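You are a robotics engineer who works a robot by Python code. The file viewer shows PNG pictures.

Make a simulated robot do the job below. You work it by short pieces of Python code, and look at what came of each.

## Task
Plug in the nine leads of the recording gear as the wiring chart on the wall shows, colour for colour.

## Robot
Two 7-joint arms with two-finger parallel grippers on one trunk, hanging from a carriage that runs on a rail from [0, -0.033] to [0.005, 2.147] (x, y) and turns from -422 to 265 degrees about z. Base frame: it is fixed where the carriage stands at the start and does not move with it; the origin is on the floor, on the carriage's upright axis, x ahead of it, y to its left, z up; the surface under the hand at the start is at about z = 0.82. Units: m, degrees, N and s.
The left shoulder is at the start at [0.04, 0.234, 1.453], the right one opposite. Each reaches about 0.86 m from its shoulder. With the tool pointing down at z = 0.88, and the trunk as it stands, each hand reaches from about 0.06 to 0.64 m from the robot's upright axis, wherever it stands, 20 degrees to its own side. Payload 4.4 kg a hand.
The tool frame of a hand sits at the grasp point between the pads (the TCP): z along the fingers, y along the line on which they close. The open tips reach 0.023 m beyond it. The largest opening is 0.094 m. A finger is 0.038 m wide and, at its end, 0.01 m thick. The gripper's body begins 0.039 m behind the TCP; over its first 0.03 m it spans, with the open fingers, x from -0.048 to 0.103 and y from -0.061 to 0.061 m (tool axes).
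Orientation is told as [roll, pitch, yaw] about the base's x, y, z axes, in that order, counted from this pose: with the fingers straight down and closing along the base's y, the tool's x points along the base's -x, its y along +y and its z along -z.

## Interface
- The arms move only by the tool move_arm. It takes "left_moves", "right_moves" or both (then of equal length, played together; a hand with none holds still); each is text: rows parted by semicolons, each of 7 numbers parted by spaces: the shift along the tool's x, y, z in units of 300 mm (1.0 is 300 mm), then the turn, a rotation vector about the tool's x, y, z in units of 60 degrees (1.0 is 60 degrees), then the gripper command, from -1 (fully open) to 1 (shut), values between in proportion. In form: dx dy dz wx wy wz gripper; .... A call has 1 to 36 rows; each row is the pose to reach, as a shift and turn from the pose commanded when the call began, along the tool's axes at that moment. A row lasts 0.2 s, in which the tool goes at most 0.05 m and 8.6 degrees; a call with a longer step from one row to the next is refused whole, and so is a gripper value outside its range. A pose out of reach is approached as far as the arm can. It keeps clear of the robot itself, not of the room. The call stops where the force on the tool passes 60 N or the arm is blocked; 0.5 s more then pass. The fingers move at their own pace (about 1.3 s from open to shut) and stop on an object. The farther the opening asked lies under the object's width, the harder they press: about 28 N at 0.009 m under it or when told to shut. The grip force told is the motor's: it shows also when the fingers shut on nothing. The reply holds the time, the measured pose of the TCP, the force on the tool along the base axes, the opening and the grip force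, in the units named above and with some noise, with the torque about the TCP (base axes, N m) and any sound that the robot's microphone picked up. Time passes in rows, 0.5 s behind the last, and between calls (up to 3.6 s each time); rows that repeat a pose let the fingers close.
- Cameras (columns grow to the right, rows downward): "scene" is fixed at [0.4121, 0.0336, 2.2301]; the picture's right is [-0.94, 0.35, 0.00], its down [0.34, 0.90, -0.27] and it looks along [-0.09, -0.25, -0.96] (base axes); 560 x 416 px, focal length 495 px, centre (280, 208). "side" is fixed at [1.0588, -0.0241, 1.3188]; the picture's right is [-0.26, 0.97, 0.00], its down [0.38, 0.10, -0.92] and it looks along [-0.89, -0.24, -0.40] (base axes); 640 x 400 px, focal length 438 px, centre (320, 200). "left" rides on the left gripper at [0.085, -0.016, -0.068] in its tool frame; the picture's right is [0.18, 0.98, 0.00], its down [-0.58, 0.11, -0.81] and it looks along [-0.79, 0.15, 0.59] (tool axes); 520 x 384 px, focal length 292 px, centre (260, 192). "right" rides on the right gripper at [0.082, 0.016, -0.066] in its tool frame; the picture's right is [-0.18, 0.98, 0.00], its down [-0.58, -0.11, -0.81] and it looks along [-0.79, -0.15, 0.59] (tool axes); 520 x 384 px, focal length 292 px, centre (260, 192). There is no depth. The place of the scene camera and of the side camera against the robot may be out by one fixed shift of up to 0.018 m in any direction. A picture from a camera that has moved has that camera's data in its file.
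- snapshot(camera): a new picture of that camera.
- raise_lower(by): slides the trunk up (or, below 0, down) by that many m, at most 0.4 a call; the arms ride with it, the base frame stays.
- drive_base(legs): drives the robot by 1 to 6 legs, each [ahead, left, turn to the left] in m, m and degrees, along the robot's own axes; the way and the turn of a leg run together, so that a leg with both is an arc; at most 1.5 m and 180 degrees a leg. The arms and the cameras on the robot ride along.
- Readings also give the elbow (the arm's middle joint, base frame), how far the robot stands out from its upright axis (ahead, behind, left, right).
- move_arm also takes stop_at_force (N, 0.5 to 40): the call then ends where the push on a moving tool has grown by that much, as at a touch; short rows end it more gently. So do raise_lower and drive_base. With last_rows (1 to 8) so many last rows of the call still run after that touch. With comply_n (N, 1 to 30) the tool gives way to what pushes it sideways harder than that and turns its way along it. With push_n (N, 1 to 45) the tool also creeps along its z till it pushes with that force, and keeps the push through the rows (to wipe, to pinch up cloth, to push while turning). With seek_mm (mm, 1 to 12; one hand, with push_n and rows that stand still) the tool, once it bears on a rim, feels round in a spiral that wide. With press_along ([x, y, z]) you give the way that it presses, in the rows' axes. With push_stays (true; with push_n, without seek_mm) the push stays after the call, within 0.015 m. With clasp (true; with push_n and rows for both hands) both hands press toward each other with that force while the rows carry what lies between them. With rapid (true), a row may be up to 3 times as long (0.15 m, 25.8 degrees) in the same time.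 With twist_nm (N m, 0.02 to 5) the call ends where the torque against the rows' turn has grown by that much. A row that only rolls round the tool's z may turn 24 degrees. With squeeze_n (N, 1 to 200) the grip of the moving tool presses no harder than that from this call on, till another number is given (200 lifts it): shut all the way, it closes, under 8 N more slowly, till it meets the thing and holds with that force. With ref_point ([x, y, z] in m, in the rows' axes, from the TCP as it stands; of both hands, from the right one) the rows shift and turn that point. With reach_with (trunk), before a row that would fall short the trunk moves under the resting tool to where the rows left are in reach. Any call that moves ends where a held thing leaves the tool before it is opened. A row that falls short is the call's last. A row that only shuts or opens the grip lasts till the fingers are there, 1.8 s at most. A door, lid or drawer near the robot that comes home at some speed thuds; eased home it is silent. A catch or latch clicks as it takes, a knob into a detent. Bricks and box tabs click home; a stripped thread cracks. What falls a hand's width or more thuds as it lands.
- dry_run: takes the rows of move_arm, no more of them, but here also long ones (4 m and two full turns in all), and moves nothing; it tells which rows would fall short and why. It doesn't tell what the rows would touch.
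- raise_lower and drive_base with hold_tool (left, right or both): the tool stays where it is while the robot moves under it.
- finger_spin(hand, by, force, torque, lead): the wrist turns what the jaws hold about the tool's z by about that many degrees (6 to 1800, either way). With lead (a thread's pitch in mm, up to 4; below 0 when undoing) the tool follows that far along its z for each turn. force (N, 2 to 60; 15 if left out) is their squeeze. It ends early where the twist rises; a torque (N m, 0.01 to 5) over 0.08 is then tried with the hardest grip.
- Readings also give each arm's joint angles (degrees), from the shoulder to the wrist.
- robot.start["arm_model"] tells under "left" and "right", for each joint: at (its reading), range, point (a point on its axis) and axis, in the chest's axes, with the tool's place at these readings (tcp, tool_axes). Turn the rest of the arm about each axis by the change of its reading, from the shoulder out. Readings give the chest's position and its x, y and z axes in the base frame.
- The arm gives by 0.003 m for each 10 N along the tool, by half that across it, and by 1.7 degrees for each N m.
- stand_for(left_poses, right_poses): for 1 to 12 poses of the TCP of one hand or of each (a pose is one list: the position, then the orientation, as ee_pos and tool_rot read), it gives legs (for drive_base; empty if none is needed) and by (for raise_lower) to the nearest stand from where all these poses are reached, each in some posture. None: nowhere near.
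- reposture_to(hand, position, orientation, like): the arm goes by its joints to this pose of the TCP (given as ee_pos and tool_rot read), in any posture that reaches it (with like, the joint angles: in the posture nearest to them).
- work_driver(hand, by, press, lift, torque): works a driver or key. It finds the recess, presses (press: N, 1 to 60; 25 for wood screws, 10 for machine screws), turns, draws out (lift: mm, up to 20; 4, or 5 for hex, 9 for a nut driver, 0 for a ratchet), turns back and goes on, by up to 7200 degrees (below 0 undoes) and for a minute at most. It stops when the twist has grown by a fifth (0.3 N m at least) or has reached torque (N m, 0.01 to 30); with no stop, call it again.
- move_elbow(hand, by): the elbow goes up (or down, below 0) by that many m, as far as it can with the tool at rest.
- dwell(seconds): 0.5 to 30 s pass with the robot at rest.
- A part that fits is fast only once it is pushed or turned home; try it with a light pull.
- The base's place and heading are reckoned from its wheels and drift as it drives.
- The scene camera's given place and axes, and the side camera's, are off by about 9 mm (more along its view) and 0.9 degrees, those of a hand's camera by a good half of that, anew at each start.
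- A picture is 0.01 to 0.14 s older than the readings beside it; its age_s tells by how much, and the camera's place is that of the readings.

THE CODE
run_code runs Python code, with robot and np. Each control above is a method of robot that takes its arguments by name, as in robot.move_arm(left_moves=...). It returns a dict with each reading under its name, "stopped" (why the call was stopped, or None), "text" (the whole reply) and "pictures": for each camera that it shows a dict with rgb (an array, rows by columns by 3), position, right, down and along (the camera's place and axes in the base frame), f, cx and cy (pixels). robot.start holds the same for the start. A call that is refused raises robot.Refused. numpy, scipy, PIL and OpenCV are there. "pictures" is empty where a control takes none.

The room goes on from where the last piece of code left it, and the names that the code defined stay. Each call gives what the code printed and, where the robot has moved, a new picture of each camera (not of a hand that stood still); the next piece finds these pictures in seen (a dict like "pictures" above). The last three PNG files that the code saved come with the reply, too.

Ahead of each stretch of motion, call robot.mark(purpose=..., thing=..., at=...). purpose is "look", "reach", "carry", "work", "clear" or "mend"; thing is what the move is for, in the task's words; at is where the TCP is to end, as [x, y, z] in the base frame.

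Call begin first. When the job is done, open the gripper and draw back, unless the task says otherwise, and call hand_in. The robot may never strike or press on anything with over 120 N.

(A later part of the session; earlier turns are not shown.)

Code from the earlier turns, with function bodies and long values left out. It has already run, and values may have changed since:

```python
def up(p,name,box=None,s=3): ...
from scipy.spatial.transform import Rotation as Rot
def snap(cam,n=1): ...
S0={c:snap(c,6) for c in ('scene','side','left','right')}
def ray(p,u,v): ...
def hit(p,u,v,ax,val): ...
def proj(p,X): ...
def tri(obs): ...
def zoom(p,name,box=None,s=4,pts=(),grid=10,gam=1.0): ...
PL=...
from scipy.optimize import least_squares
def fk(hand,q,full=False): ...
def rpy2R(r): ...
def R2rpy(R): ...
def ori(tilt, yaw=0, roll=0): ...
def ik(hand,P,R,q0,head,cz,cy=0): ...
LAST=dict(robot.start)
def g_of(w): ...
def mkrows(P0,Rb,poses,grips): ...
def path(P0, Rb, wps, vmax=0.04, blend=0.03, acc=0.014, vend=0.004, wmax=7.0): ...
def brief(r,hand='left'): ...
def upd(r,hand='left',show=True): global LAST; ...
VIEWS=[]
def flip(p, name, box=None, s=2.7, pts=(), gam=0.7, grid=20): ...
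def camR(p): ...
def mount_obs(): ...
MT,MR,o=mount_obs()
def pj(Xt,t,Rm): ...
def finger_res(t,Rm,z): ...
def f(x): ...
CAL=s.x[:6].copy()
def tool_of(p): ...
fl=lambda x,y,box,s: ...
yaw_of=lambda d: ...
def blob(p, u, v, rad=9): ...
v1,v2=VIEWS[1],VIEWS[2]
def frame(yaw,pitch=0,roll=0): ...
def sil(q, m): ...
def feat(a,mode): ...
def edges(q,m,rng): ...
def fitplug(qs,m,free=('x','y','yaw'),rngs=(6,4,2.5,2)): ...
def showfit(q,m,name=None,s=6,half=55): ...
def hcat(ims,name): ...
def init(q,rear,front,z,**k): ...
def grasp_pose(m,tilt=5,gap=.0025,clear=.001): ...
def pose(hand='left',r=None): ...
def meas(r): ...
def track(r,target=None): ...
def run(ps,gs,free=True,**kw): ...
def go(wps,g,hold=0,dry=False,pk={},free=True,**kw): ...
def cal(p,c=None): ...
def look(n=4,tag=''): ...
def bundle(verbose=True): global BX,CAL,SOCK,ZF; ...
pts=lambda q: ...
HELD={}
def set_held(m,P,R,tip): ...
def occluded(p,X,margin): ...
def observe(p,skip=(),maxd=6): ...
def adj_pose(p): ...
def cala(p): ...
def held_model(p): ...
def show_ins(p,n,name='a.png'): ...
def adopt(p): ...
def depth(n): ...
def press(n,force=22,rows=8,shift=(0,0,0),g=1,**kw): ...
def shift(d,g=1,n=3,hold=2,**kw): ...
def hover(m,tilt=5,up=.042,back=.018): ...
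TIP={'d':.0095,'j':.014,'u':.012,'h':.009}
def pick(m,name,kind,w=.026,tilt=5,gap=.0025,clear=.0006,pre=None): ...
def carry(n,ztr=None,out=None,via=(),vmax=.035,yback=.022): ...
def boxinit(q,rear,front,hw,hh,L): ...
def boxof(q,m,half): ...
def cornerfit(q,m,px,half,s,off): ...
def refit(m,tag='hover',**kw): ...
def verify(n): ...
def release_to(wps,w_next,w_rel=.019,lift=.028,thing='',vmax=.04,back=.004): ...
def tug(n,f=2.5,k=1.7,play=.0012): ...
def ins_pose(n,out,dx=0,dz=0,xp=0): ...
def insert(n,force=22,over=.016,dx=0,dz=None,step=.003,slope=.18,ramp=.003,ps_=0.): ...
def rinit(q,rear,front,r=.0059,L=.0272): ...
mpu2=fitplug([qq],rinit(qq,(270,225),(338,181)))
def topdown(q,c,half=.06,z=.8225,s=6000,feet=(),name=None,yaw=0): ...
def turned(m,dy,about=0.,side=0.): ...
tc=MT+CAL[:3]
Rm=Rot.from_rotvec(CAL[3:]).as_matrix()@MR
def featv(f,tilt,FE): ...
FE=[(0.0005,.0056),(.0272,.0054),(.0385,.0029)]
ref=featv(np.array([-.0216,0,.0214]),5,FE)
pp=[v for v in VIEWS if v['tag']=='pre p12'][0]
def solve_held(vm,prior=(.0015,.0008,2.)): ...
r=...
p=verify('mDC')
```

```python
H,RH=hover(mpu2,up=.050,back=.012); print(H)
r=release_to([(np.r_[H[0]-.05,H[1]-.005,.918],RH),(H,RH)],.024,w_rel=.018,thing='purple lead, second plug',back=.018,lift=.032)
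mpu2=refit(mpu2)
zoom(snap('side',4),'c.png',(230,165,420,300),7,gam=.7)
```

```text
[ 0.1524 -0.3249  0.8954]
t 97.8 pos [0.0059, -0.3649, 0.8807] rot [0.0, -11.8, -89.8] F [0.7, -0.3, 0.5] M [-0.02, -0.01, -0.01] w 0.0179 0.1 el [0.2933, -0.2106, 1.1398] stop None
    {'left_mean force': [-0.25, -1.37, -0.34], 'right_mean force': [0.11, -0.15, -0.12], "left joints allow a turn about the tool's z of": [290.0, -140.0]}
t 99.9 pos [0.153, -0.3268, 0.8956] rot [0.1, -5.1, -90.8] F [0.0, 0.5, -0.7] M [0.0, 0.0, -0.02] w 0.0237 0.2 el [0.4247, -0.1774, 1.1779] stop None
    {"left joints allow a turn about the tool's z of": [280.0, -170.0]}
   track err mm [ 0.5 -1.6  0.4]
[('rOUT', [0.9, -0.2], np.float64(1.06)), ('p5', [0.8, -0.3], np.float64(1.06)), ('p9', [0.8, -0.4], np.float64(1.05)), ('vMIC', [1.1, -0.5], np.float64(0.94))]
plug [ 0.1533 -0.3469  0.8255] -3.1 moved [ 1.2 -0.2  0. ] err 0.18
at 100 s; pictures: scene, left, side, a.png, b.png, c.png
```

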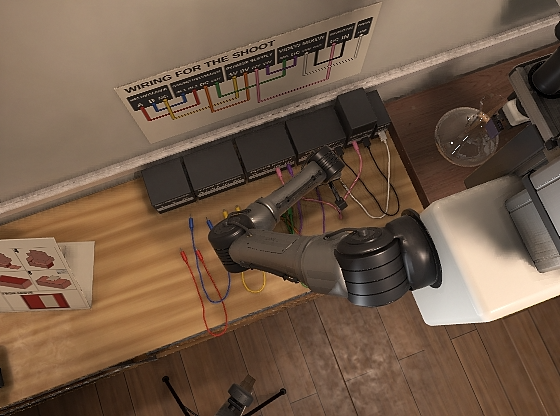

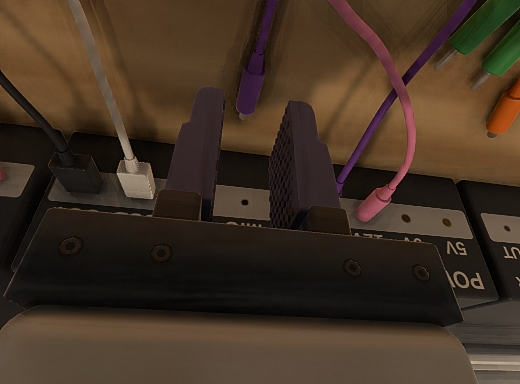

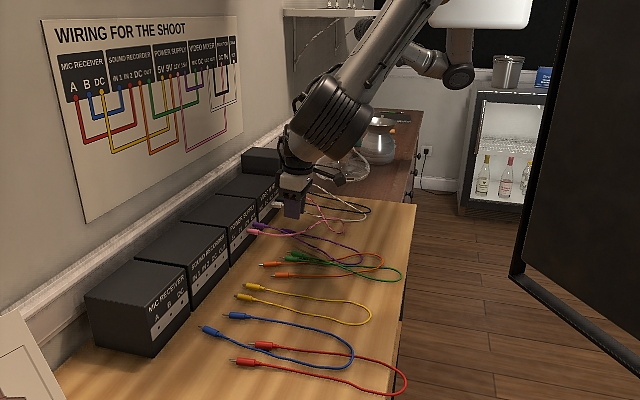

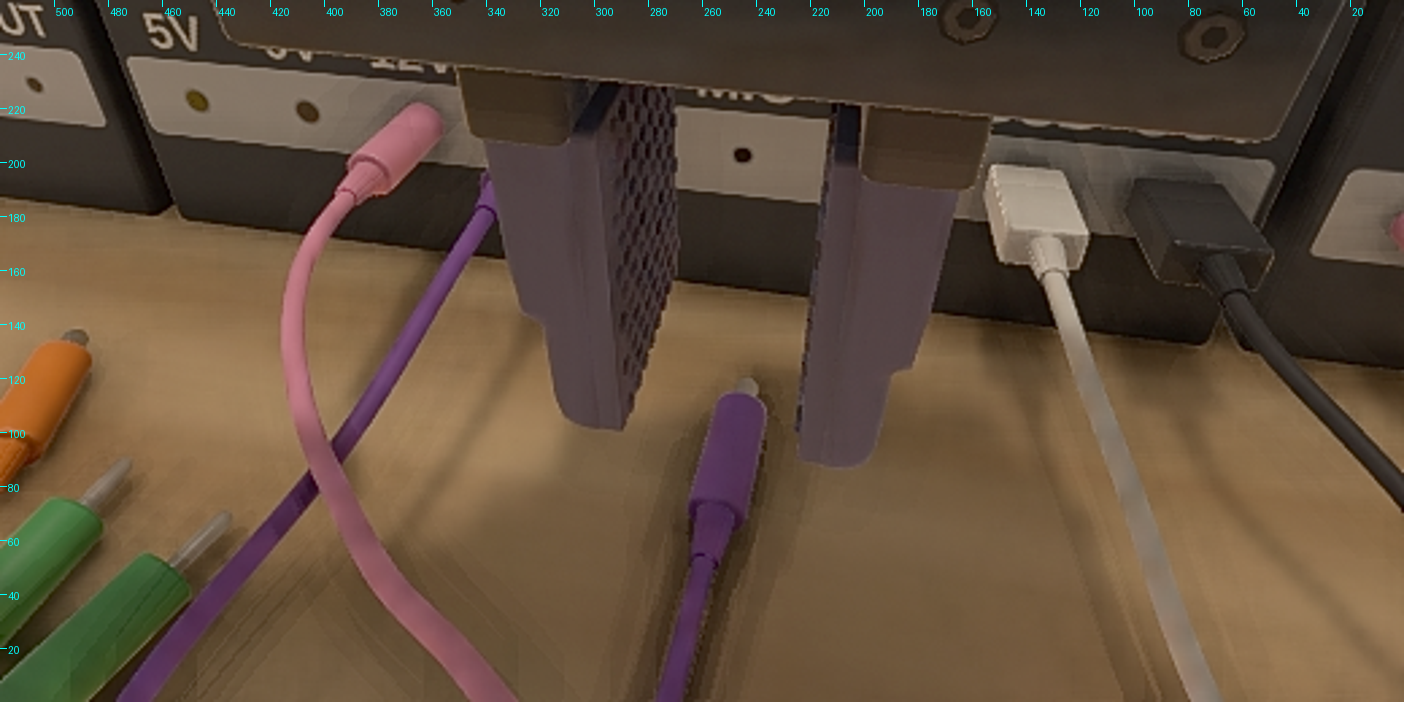

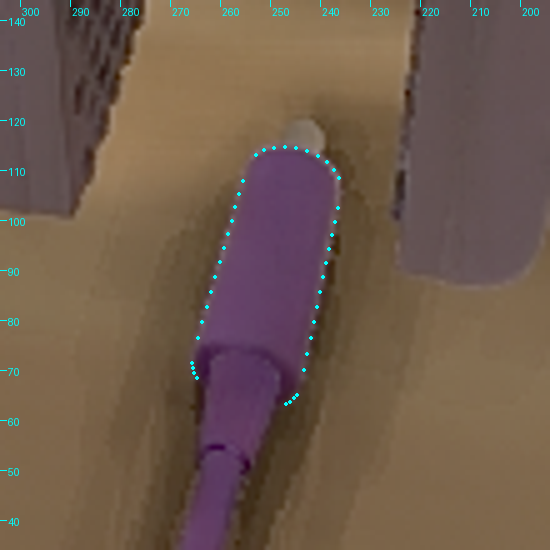

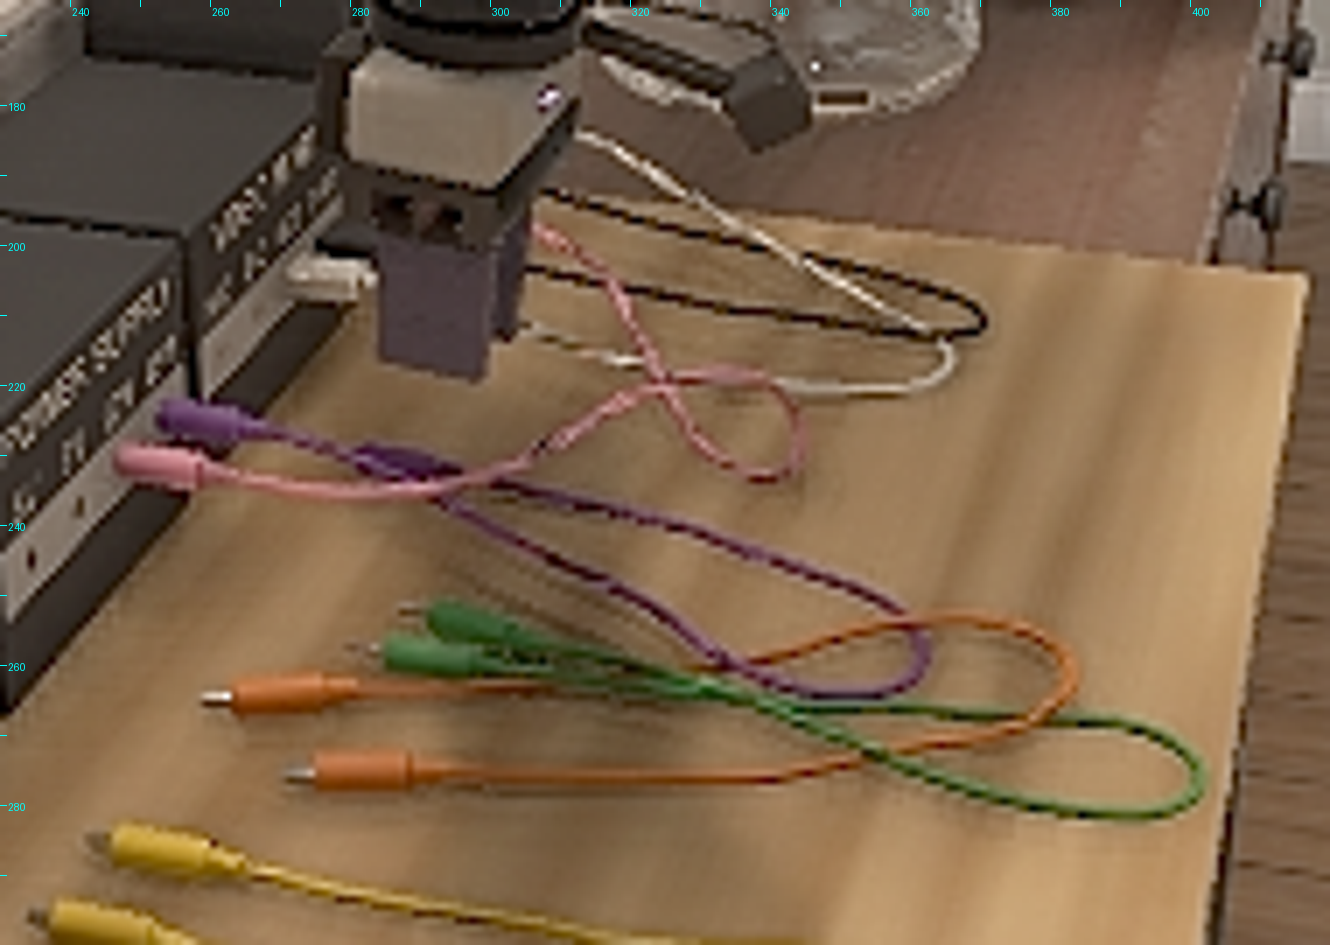

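```python
r=pick(mpu2,'purple','d',w=.024,clear=.0008)
assert r['left_grip_width']>.009
p=carry('vDC')
```

```text
t 101.9 pos [0.1523, -0.3361, 0.8457] rot [-0.3, -4.8, -92.8] F [0.0, -0.8, 0.0] M [0.03, 0.02, 0.01] w 0.0107 27.7 el [0.3998, -0.1776, 1.1624] stop None
    {'left_mean force': [-0.27, 0.07, 0.53], 'right_mean force': [0.34, -0.07, 0.12], "left joints allow a turn about the tool's z of": [280.0, -170.0]}
   track err mm [-1.4  1.2 -0.1]
held front [-0.0216  0.      0.0216] tilt 5.000000000000001
t 103.5 pos [0.1255, -0.3708, 0.8818] rot [0.3, -5.1, -90.2] F [-0.5, 0.1, -0.2] M [0.04, -0.01, -0.04] w 0.0107 27.5 el [0.388, -0.2028, 1.1708] stop None
    {"left joints allow a turn about the tool's z of": [280.0, -160.0]}
   track err mm [-0.9  0.1 -2. ]
[('p9', [1.4, -0.4], np.float64(1.07))]
CAL [ 0.0004  0.0034 -0.0054] [ 0.0582 -0.2835 -0.2361] sp,y,sl,z,zs [ 0.034  -0.4099 -0.0009  0.8639 -0.0007] sd [0.0001 0.0008 0.0019 0.0008 0.0011] ux [ 0.592   0.4707  0.3156  0.1603  0.0051 -0.0822] cost 28.84817044339703 351
adj [-0.3 -0.3  0. ]
tip-socket mm [-0.6  5.6 -0.3]
at 103 s; pictures: scene, left, side, a.png
```

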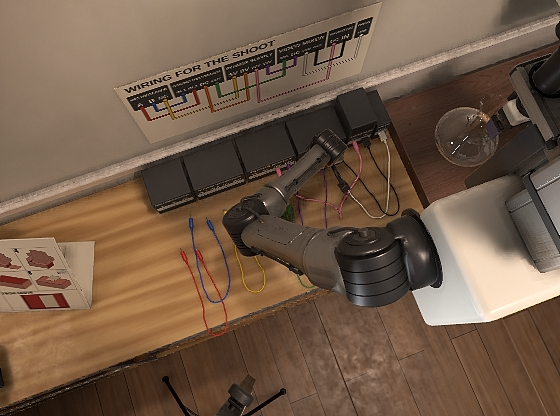

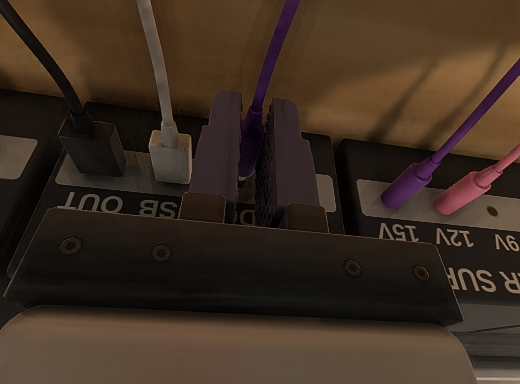

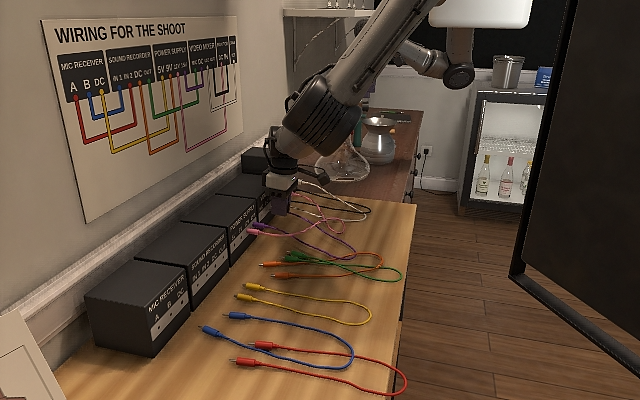

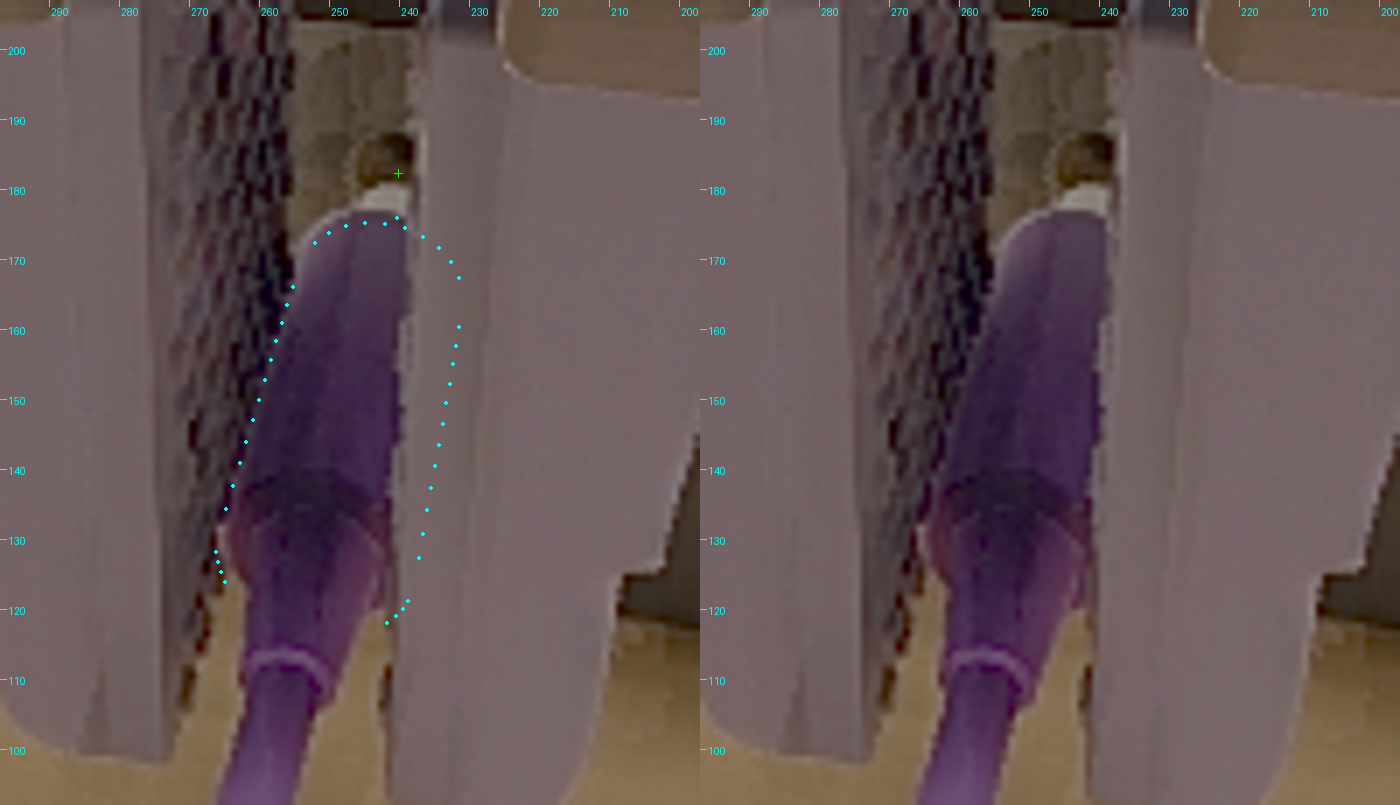

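```python
def fix_held(vm,prior=(.001,.0007,.7)):
    f,t,a=solve_held(np.array(vm),prior); HELD['f']=f; HELD['a']=a
fix_held([177.3,139.8,114.0])
r,e=insert('vDC',force=19,dz=.0002)
if r.get('heard')=='snap' : r,e=tug('vDC')
p=verify('vDC')
# remaining plugs from earlier views
q2=cala(v2)
mg2=fitplug([q2],rinit(q2,(405,700),(456,612))); mg1=fitplug([q2],rinit(q2,(262,690),(322,575))); mo2=fitplug([q2],rinit(q2,(203,520),(213,424)))
print(mg2,mg1,mo2,sep='\n')
hcat([showfit(q2,mg2,s=5),showfit(q2,mg1,s=5)],'b.png')
```

```text
fwd,up,nose-down [ 0.0011  0.0008 -0.2384] [-0.3  0.2 -0.1  1.1  1.1 -0.3] sd [0.0006 0.0005 0.4018]
t 106.2 pos [0.1262, -0.3852, 0.8831] rot [-0.1, -4.0, -90.0] F [0.9, 6.2, 1.9] M [0.07, -0.01, 0.02] w 0.0107 27.9 el [0.3773, -0.2096, 1.1706] stop stopped in row 10 (left hand): the force on the tool changed by as much as was asked; the commanded pose now lies on the row's line, as far along as the tool got
    {"left joints allow a turn about the tool's z of": [270.0, -160.0], 'heard': 'snap', 'stopped in row 10 (left hand)': "the force on the tool changed by as much as was asked; the commanded pose now lies on the row's line, as far along as the tool got"}
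   shoulder-socket mm [-0.2  0.4  0.3]
t 107.3 pos [0.1261, -0.3848, 0.8827] rot [0.1, -5.0, -90.1] F [0.6, -3.1, -0.3] M [-0.07, -0.01, -0.01] w 0.0107 28.0 el [0.3789, -0.2069, 1.1684] stop None
    {'left_mean force': [-0.05, -3.43, -0.17], 'right_mean force': [-0.29, 0.03, 0.0], "left joints allow a turn about the tool's z of": [270.0, -160.0]}
   shoulder-socket mm [-0.1  0.7 -0.2]
tip-socket mm [-0.1 -8.8 -0.2]
   seated gap mm 0.7
{'C': array([ 0.2521, -0.2914,  0.8255]), 'yaw': np.float64(-12.534910698357674), 'r': 0.0059, 'L': 0.0272, 'err': 0.034080606060642615}
{'C': array([ 0.2749, -0.296 ,  0.8255]), 'yaw': np.float64(2.2917389719353203), 'r': 0.0059, 'L': 0.0272, 'err': 0.05289761993413679}
{'C': array([ 0.3078, -0.3335,  0.8255]), 'yaw': np.float64(24.759974838020913), 'r': 0.0059, 'L': 0.0272, 'err': 0.12954546435232872}
at 107 s; pictures: scene, left, side, a.png, b.png
```

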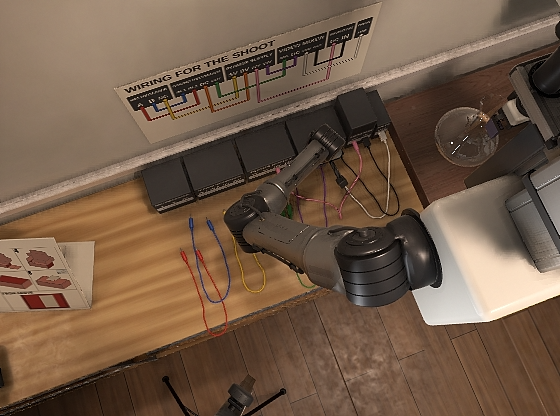

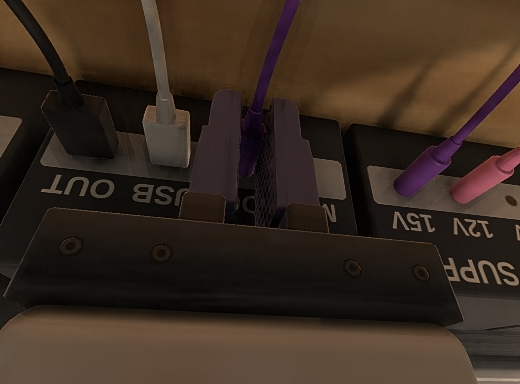

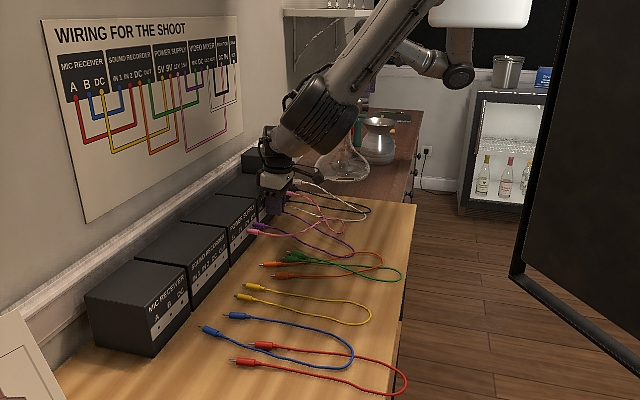

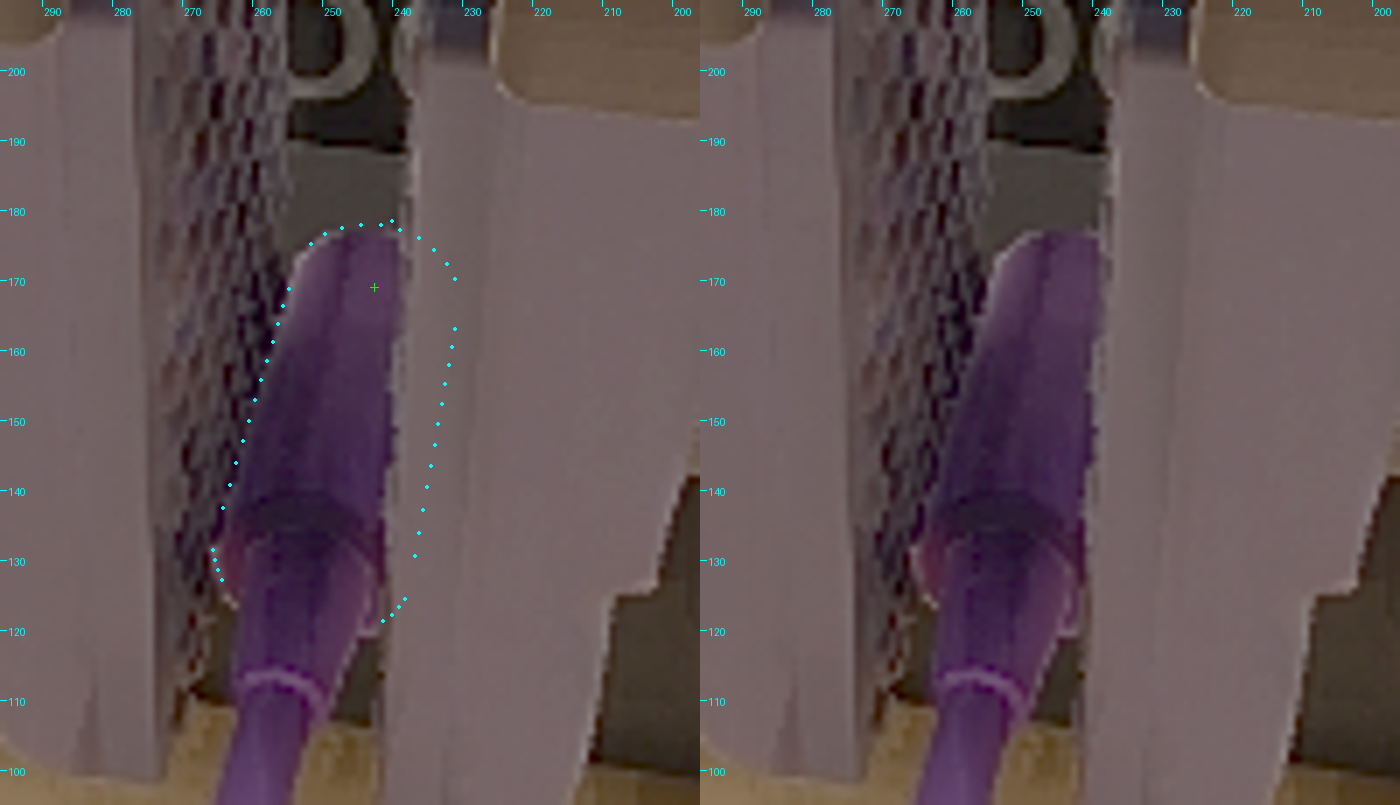

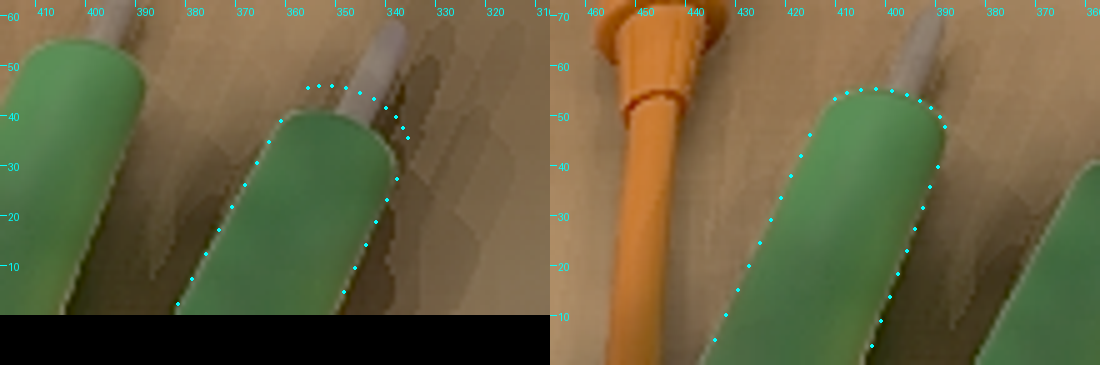

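```python
mg2['C'][:2]=[.2526,-.289]
H,RH=hover(mg2,up=.050,back=.02); print(H)
r=release_to([(np.r_[H[0]-.05,H[1]-.03,.920],RH),(H,RH)],.019,w_rel=.019,thing='green lead, first plug',back=.006,lift=.032)
mg2=refit(mg2)
q=cala(VIEWS[-1]); G,RG=grasp_pose(mg2); topdown(q,G,feet=[(G,RG,.016)],name='c.png',yaw=mg2['yaw'])
```

```text
[ 0.2591 -0.2599  0.8954]
t 108.5 pos [0.1256, -0.3834, 0.8826] rot [-0.3, -4.9, -89.9] F [0.1, 0.4, 0.3] M [0.01, 0.0, 0.02] w 0.0186 0.1 el [0.3811, -0.2082, 1.1699] stop None
    {'left_mean force': [0.25, -1.96, 0.33], 'right_mean force': [0.13, -0.08, -0.14], "left joints allow a turn about the tool's z of": [270.0, -160.0]}
t 110.7 pos [0.2583, -0.2631, 0.8957] rot [0.1, -5.0, -102.5] F [0.7, 0.0, -0.7] M [0.03, -0.02, -0.05] w 0.0186 0.1 el [0.5092, -0.1222, 1.2275] stop None
    {"left joints allow a turn about the tool's z of": [270.0, -200.0]}
   track err mm [-0.5 -3.2  0.1]
[('IN1', [-0.9, 0.8], np.float64(1.08)), ('IN2', [-1.0, 0.9], np.float64(1.09))]
plug [ 0.252  -0.2882  0.8255] -11.0 moved [-0.6  0.8  0. ] err 0.12
at 111 s; pictures: scene, left, side, a.png, b.png, c.png
```

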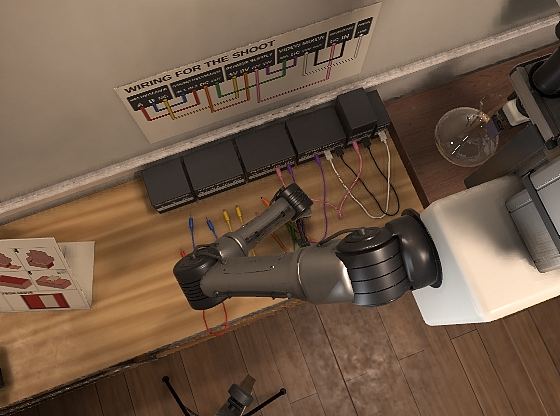

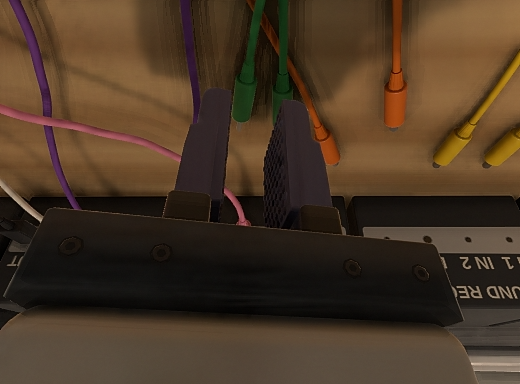

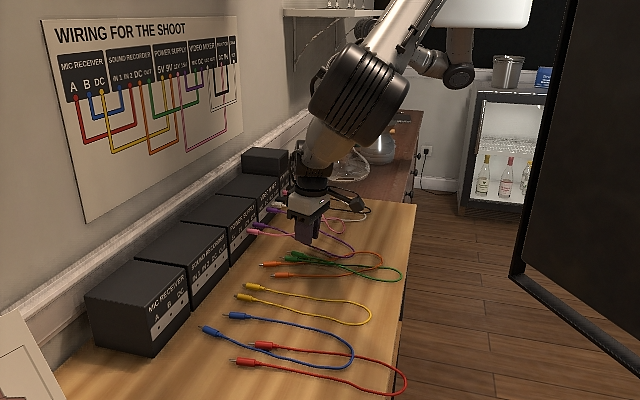

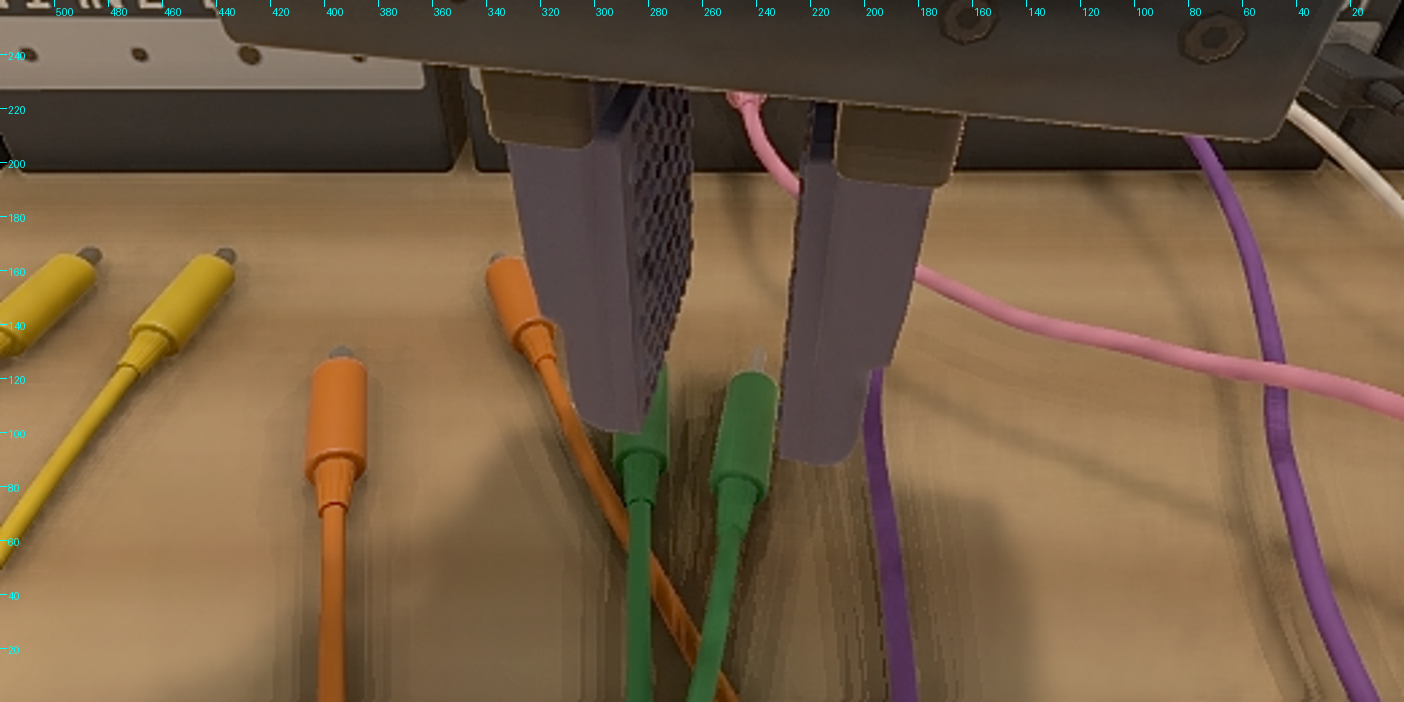

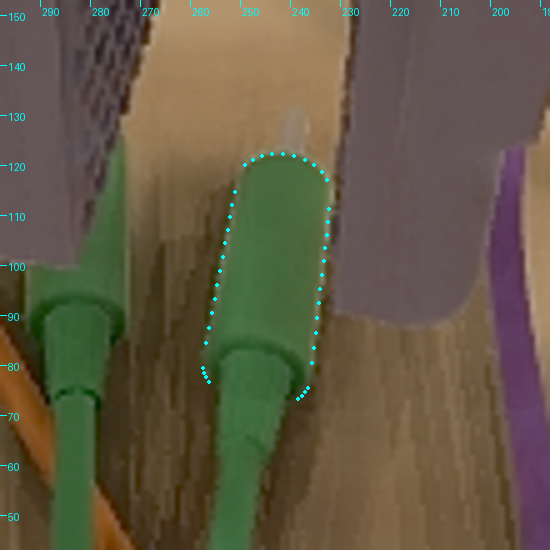

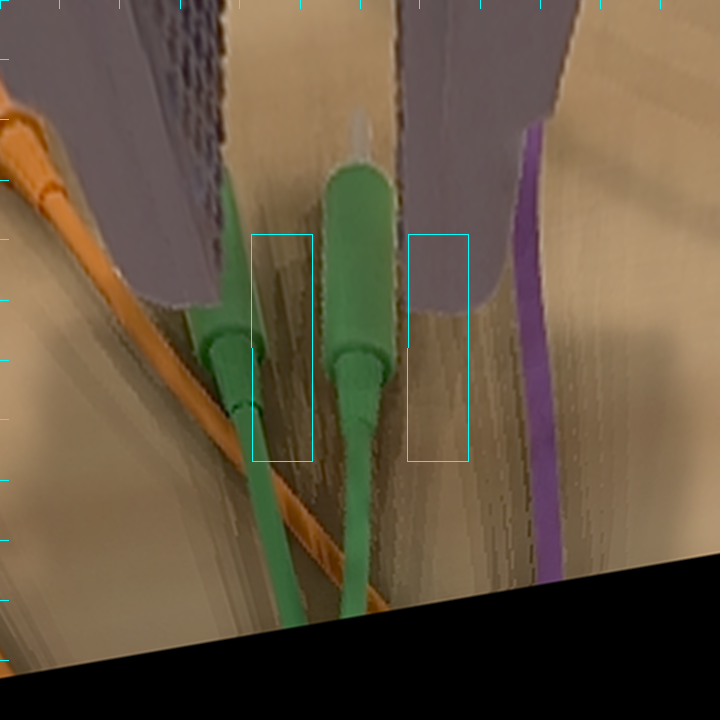

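```python
def tiplen(q,m,xy,half=55,s=5):
    X=hit(q,*fl(*xy,boxof(q,m,half),s),2,m['C'][2]+.0008); d,_,_=frame(m['yaw']); return (X-m['C'])@d-m['L']/2
print(tiplen(q,mg2,(293,105)))
def pick_guard(m,name,kind,w=.026,tilt=5,gap=.0025,clear=.0006,pre=None,force=6):
    G,RG=grasp_pose(m,tilt,gap,clear)
    robot.mark(purpose='reach',thing=name+' plug',at=G.tolist())
    P0,Rb=pose(); ps=path(P0,Rb,(pre or [])+[(G+[0,0,.022],RG),(G,RG)],blend=.012,vmax=.02,vend=.002,acc=.008)
    r=run(ps,[g_of(w)]*len(ps),stop_at_force=force)
    if r['stopped']: return r
    P0,Rb=pose(); r=run([(P0,Rb)],[1]); set_held(m,G,RG,TIP[kind]); HELD['name']=name; return r
TIP['j']=.0135
mm=turned(mg2,3,0,side=-.0022)
r=pick_guard(mm,'green','j',w=.019,clear=.001)
assert not r['stopped'] and r['left_grip_width']>.009
p=carry('vMIC',ztr=.026,yback=.016)
```

```text
0.014491506547302547
t 113.3 pos [0.251, -0.2777, 0.8463] rot [0.2, -4.8, -98.0] F [0.7, 0.0, 0.3] M [0.0, 0.0, 0.03] w 0.0186 0.1 el [0.4856, -0.131, 1.2002] stop None
    {"left joints allow a turn about the tool's z of": [280.0, -190.0]}
   track err mm [-0.3  0.7  1.1]
t 114.0 pos [0.251, -0.2777, 0.8463] rot [0.2, -4.8, -98.0] F [0.4, -1.9, -0.5] M [0.03, 0.0, -0.01] w 0.0106 27.4 el [0.4856, -0.131, 1.2002] stop None
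    {'left_mean force': [-0.04, -0.12, 0.06], 'right_mean force': [0.09, -0.15, 0.32], "left joints allow a turn about the tool's z of": [280.0, -190.0]}
   track err mm [-0.2  0.5  0.7]
held front [-0.0216  0.      0.0218] tilt 5.000000000000001
t 116.1 pos [0.1607, -0.369, 0.8862] rot [-0.1, -5.2, -90.3] F [0.4, 0.1, -0.5] M [0.01, 0.03, -0.01] w 0.0105 28.4 el [0.4129, -0.1924, 1.1784] stop None
    {"left joints allow a turn about the tool's z of": [280.0, -170.0]}
   track err mm [ 0.2 -1.8  1.7]
[('p5', [1.7, -2.0], np.float64(1.09)), ('p9', [1.2, -2.2], np.float64(1.06))]
CAL [ 0.0004  0.0034 -0.0055] [ 0.0515 -0.2532 -0.2494] sp,y,sl,z,zs [ 0.034  -0.4097 -0.0004  0.864  -0.0005] sd [0.0001 0.0008 0.0019 0.0008 0.0011] ux [ 0.592   0.4704  0.3154  0.1603  0.0051 -0.0822] cost 32.34812718750566 371
adj [-0.1 -0.7  0.6]
tip-socket mm [-0.2  4.5  1.6]
at 116 s; pictures: scene, left, side, a.png
```

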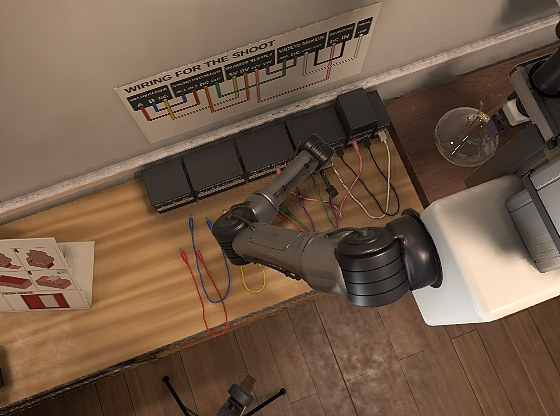

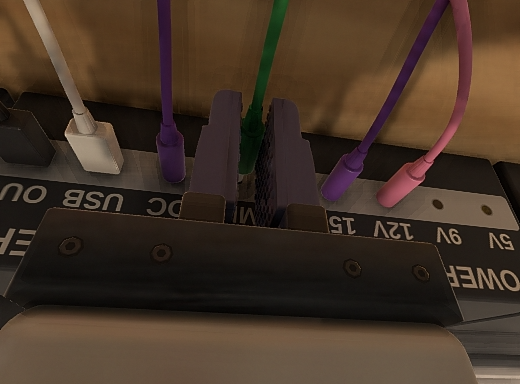

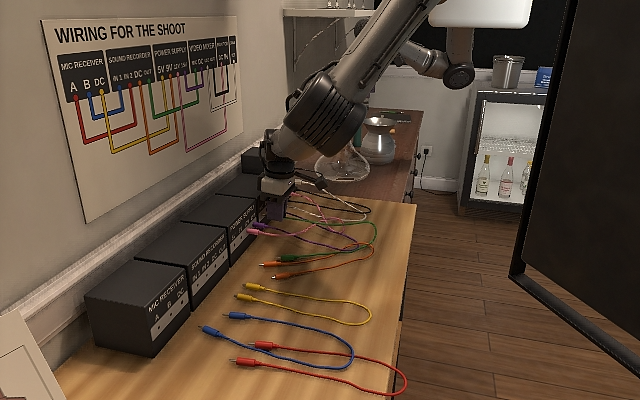

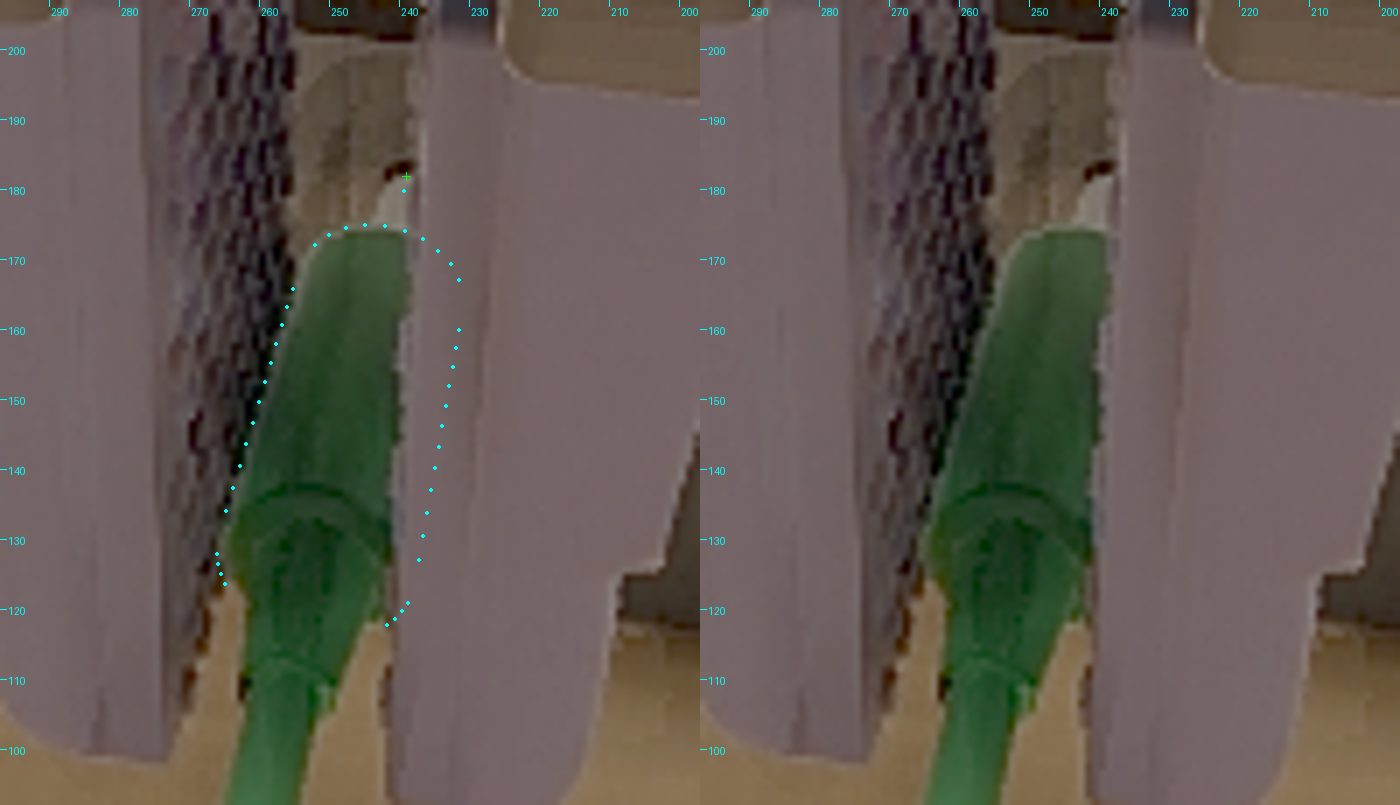

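```python
HELD['tip']=TIP['j']=.014
fix_held([174.4,138.2,113.3],(.001,.0007,1.5))
r,e=insert('vMIC',force=19,dz=.0001)
if r.get('heard')=='snap' : r,e=tug('vMIC')
p=verify('vMIC')
```

```text
fwd,up,nose-down [0.0009 0.0001 1.6817] [-0.   0.8 -0.7  0.9  0.2  1.1] sd [0.0006 0.0005 0.4517]
t 119.1 pos [0.1602, -0.3848, 0.8852] rot [-0.3, -5.5, -90.1] F [-0.2, 6.2, -0.6] M [0.15, 0.02, -0.02] w 0.0105 27.6 el [0.4063, -0.2003, 1.1798] stop stopped in row 12 (left hand): the force on the tool changed by as much as was asked; the commanded pose now lies on the row's line, as far along as the tool got
    {"left joints allow a turn about the tool's z of": [280.0, -170.0], 'heard': 'snap', 'stopped in row 12 (left hand)': "the force on the tool changed by as much as was asked; the commanded pose now lies on the row's line, as far along as the tool got"}
   shoulder-socket mm [-0.1  0.5  0.8]
t 120.1 pos [0.1594, -0.3849, 0.885] rot [-0.2, -7.0, -89.8] F [-2.0, -2.6, 0.8] M [0.0, 0.04, -0.08] w 0.0105 27.6 el [0.4088, -0.1945, 1.1787] stop None
    {'left_mean force': [-2.4, -2.6, 0.83], 'right_mean force': [0.29, 0.01, -0.05], "left joints allow a turn about the tool's z of": [280.0, -170.0]}
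   shoulder-socket mm [-0.8  0.1  1. ]
tip-socket mm [ -0.3 -13.    0.6]
   seated gap mm 1.0
at 120 s; pictures: scene, left, side, a.png
```

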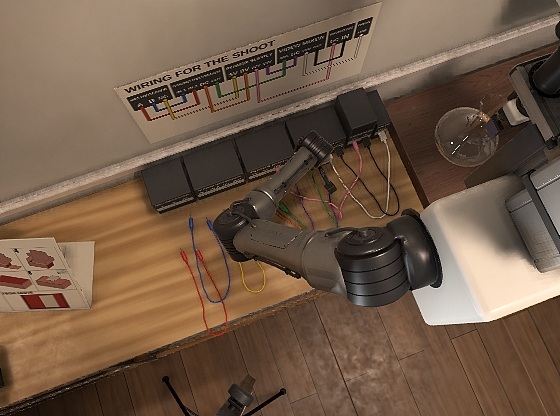

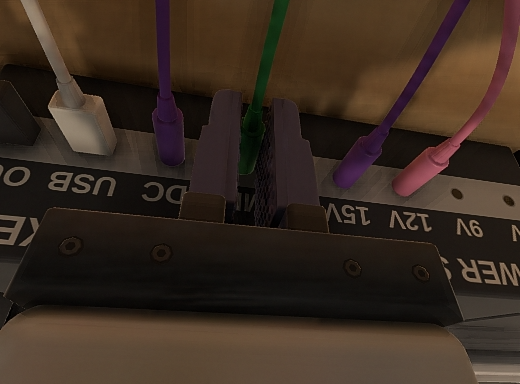

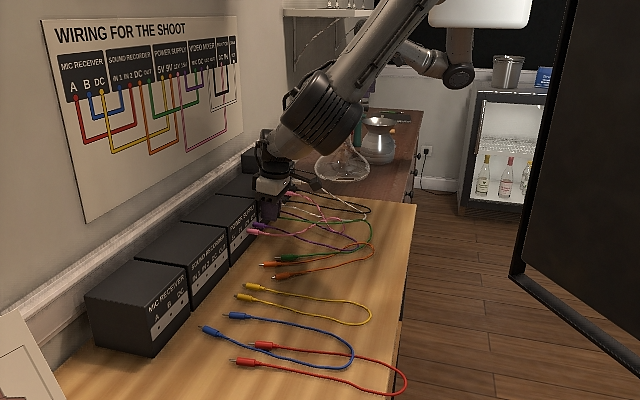

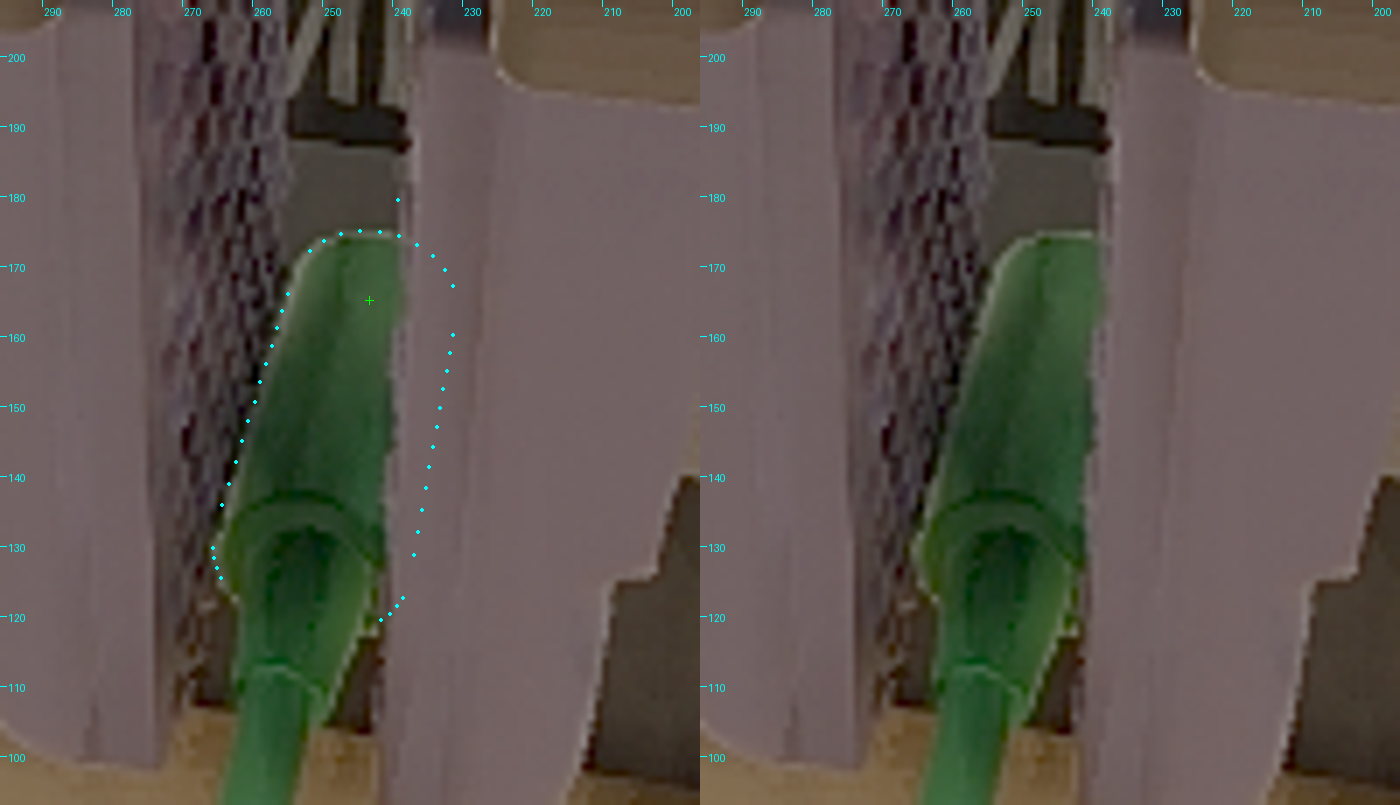

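```python
def simulate(q,poses,r=None):
    r=r or LAST; c=np.array(r['chest position']); Rc=np.array(r['chest axes']).T; q=np.array(q,float); out=[]
    for P,R in poses:
        Pc=Rc.T@(P-c); Rr=Rc.T@R
        for it in range(3):
            p,Rq=fk('left',q); e=np.r_[Pc-p,Rot.from_matrix(Rr@Rq.T).as_rotvec()]
            J=np.zeros((6,7))
            for i in range(7):
                qq=q.copy(); qq[i]+=.01; p2,R2=fk('left',qq); J[:,i]=np.r_[p2-p,Rot.from_matrix(R2@Rq.T).as_rotvec()]/.01
            q+=np.linalg.pinv(J)@e
        out.append(Rc@fk('left',q,True)[2][3]+c)
    return q,out
qn=LAST['left_joint angles']; P0,Rb=pose()
for T in [(.258,-.263,.896,-12.5),(.535,-.33,.89,-15),(.585,-.245,.89,5),(.585,-.245,.845,5),(.59,-.385,.884,0)]:
    q,o=simulate(qn,path(P0,Rb,[(np.array(T[:3]),ori(5,T[3]))],vmax=.015)); print(T,np.round(q),o[-1])
sc=snap('scene',4); sd=snap('side',4)
zoom(sc,'a.png',(170,160,370,340),6,gam=.7); zoom(sd,'b.png',(190,190,420,400),6,gam=.7)
# plugs of the left group from the first views (hand frame offsets from the known plugs)
for k in ('yellow1','yellow2','blue1','blue2','red1','red2','orange1','orange2','green1','pink2','purple1'):
    print(k,hit(S0['side'],*PL[k][0],2,.8255)[:2],hit(S0['scene'],*PL[k][1],2,.8255)[:2])
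hg=[v for v in VIEWS if v['tag']=='hover'][-1]; qg=cala(hg)
my2=fitplug([qg],rinit(qg,(153,340),(215,272))); mo1=fitplug([qg],rinit(qg,(335,468),(340,377))); print(my2,mo1)
```

```text
(0.258, -0.263, 0.896, -12.5) [ 25.  52. -82. 108.  30. -60.  57.] [ 0.5111 -0.1253  1.2281]
(0.535, -0.33, 0.89, -15) [ 30.  66. -80.  76.  75. -36.   0.] [ 0.5637 -0.1099  1.3038]
(0.585, -0.245, 0.89, 5) [ 21.  74. -81.  80.  75. -26.  19.] [ 0.5855 -0.0678  1.3349]
(0.585, -0.245, 0.845, 5) [ 20.  67. -82.  70.  80. -23.  13.] [ 0.5675 -0.0796  1.2959]
(0.59, -0.385, 0.884, 0) [ 31.  58. -71.  55.  85. -42.  -6.] [ 0.5352 -0.1399  1.2703]
yellow1 [ 0.4364 -0.3359] [ 0.4296 -0.364 ]
yellow2 [ 0.3996 -0.3338] [ 0.3916 -0.3626]
blue1 [ 0.5382 -0.352 ] [ 0.5334 -0.38  ]
blue2 [ 0.4883 -0.3258] [ 0.4834 -0.3547]
red1 [ 0.5864 -0.2667] [ 0.5824 -0.2939]
red2 [ 0.5459 -0.2532] [ 0.5388 -0.2817]
orange1 [ 0.3462 -0.293 ] [ 0.3391 -0.3233]
orange2 [ 0.3123 -0.3325] [ 0.3041 -0.3602]
green1 [ 0.2805 -0.2939] [ 0.2716 -0.3243]
pink2 [ 0.0904 -0.3119] [ 0.078  -0.3398]
purple1 [ 0.1984 -0.348 ] [ 0.1894 -0.3746]
{'C': array([ 0.394 , -0.3346,  0.8255]), 'yaw': np.float64(2.282210973752382), 'r': 0.0059, 'L': 0.0272, 'err': 0.2606228942073504} {'C': array([ 0.341 , -0.2939,  0.8255]), 'yaw': np.float64(18.159699904219284), 'r': 0.0059, 'L': 0.0272, 'err': 0.06791614572003726}
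at 120 s; pictures: a.png, b.png
```

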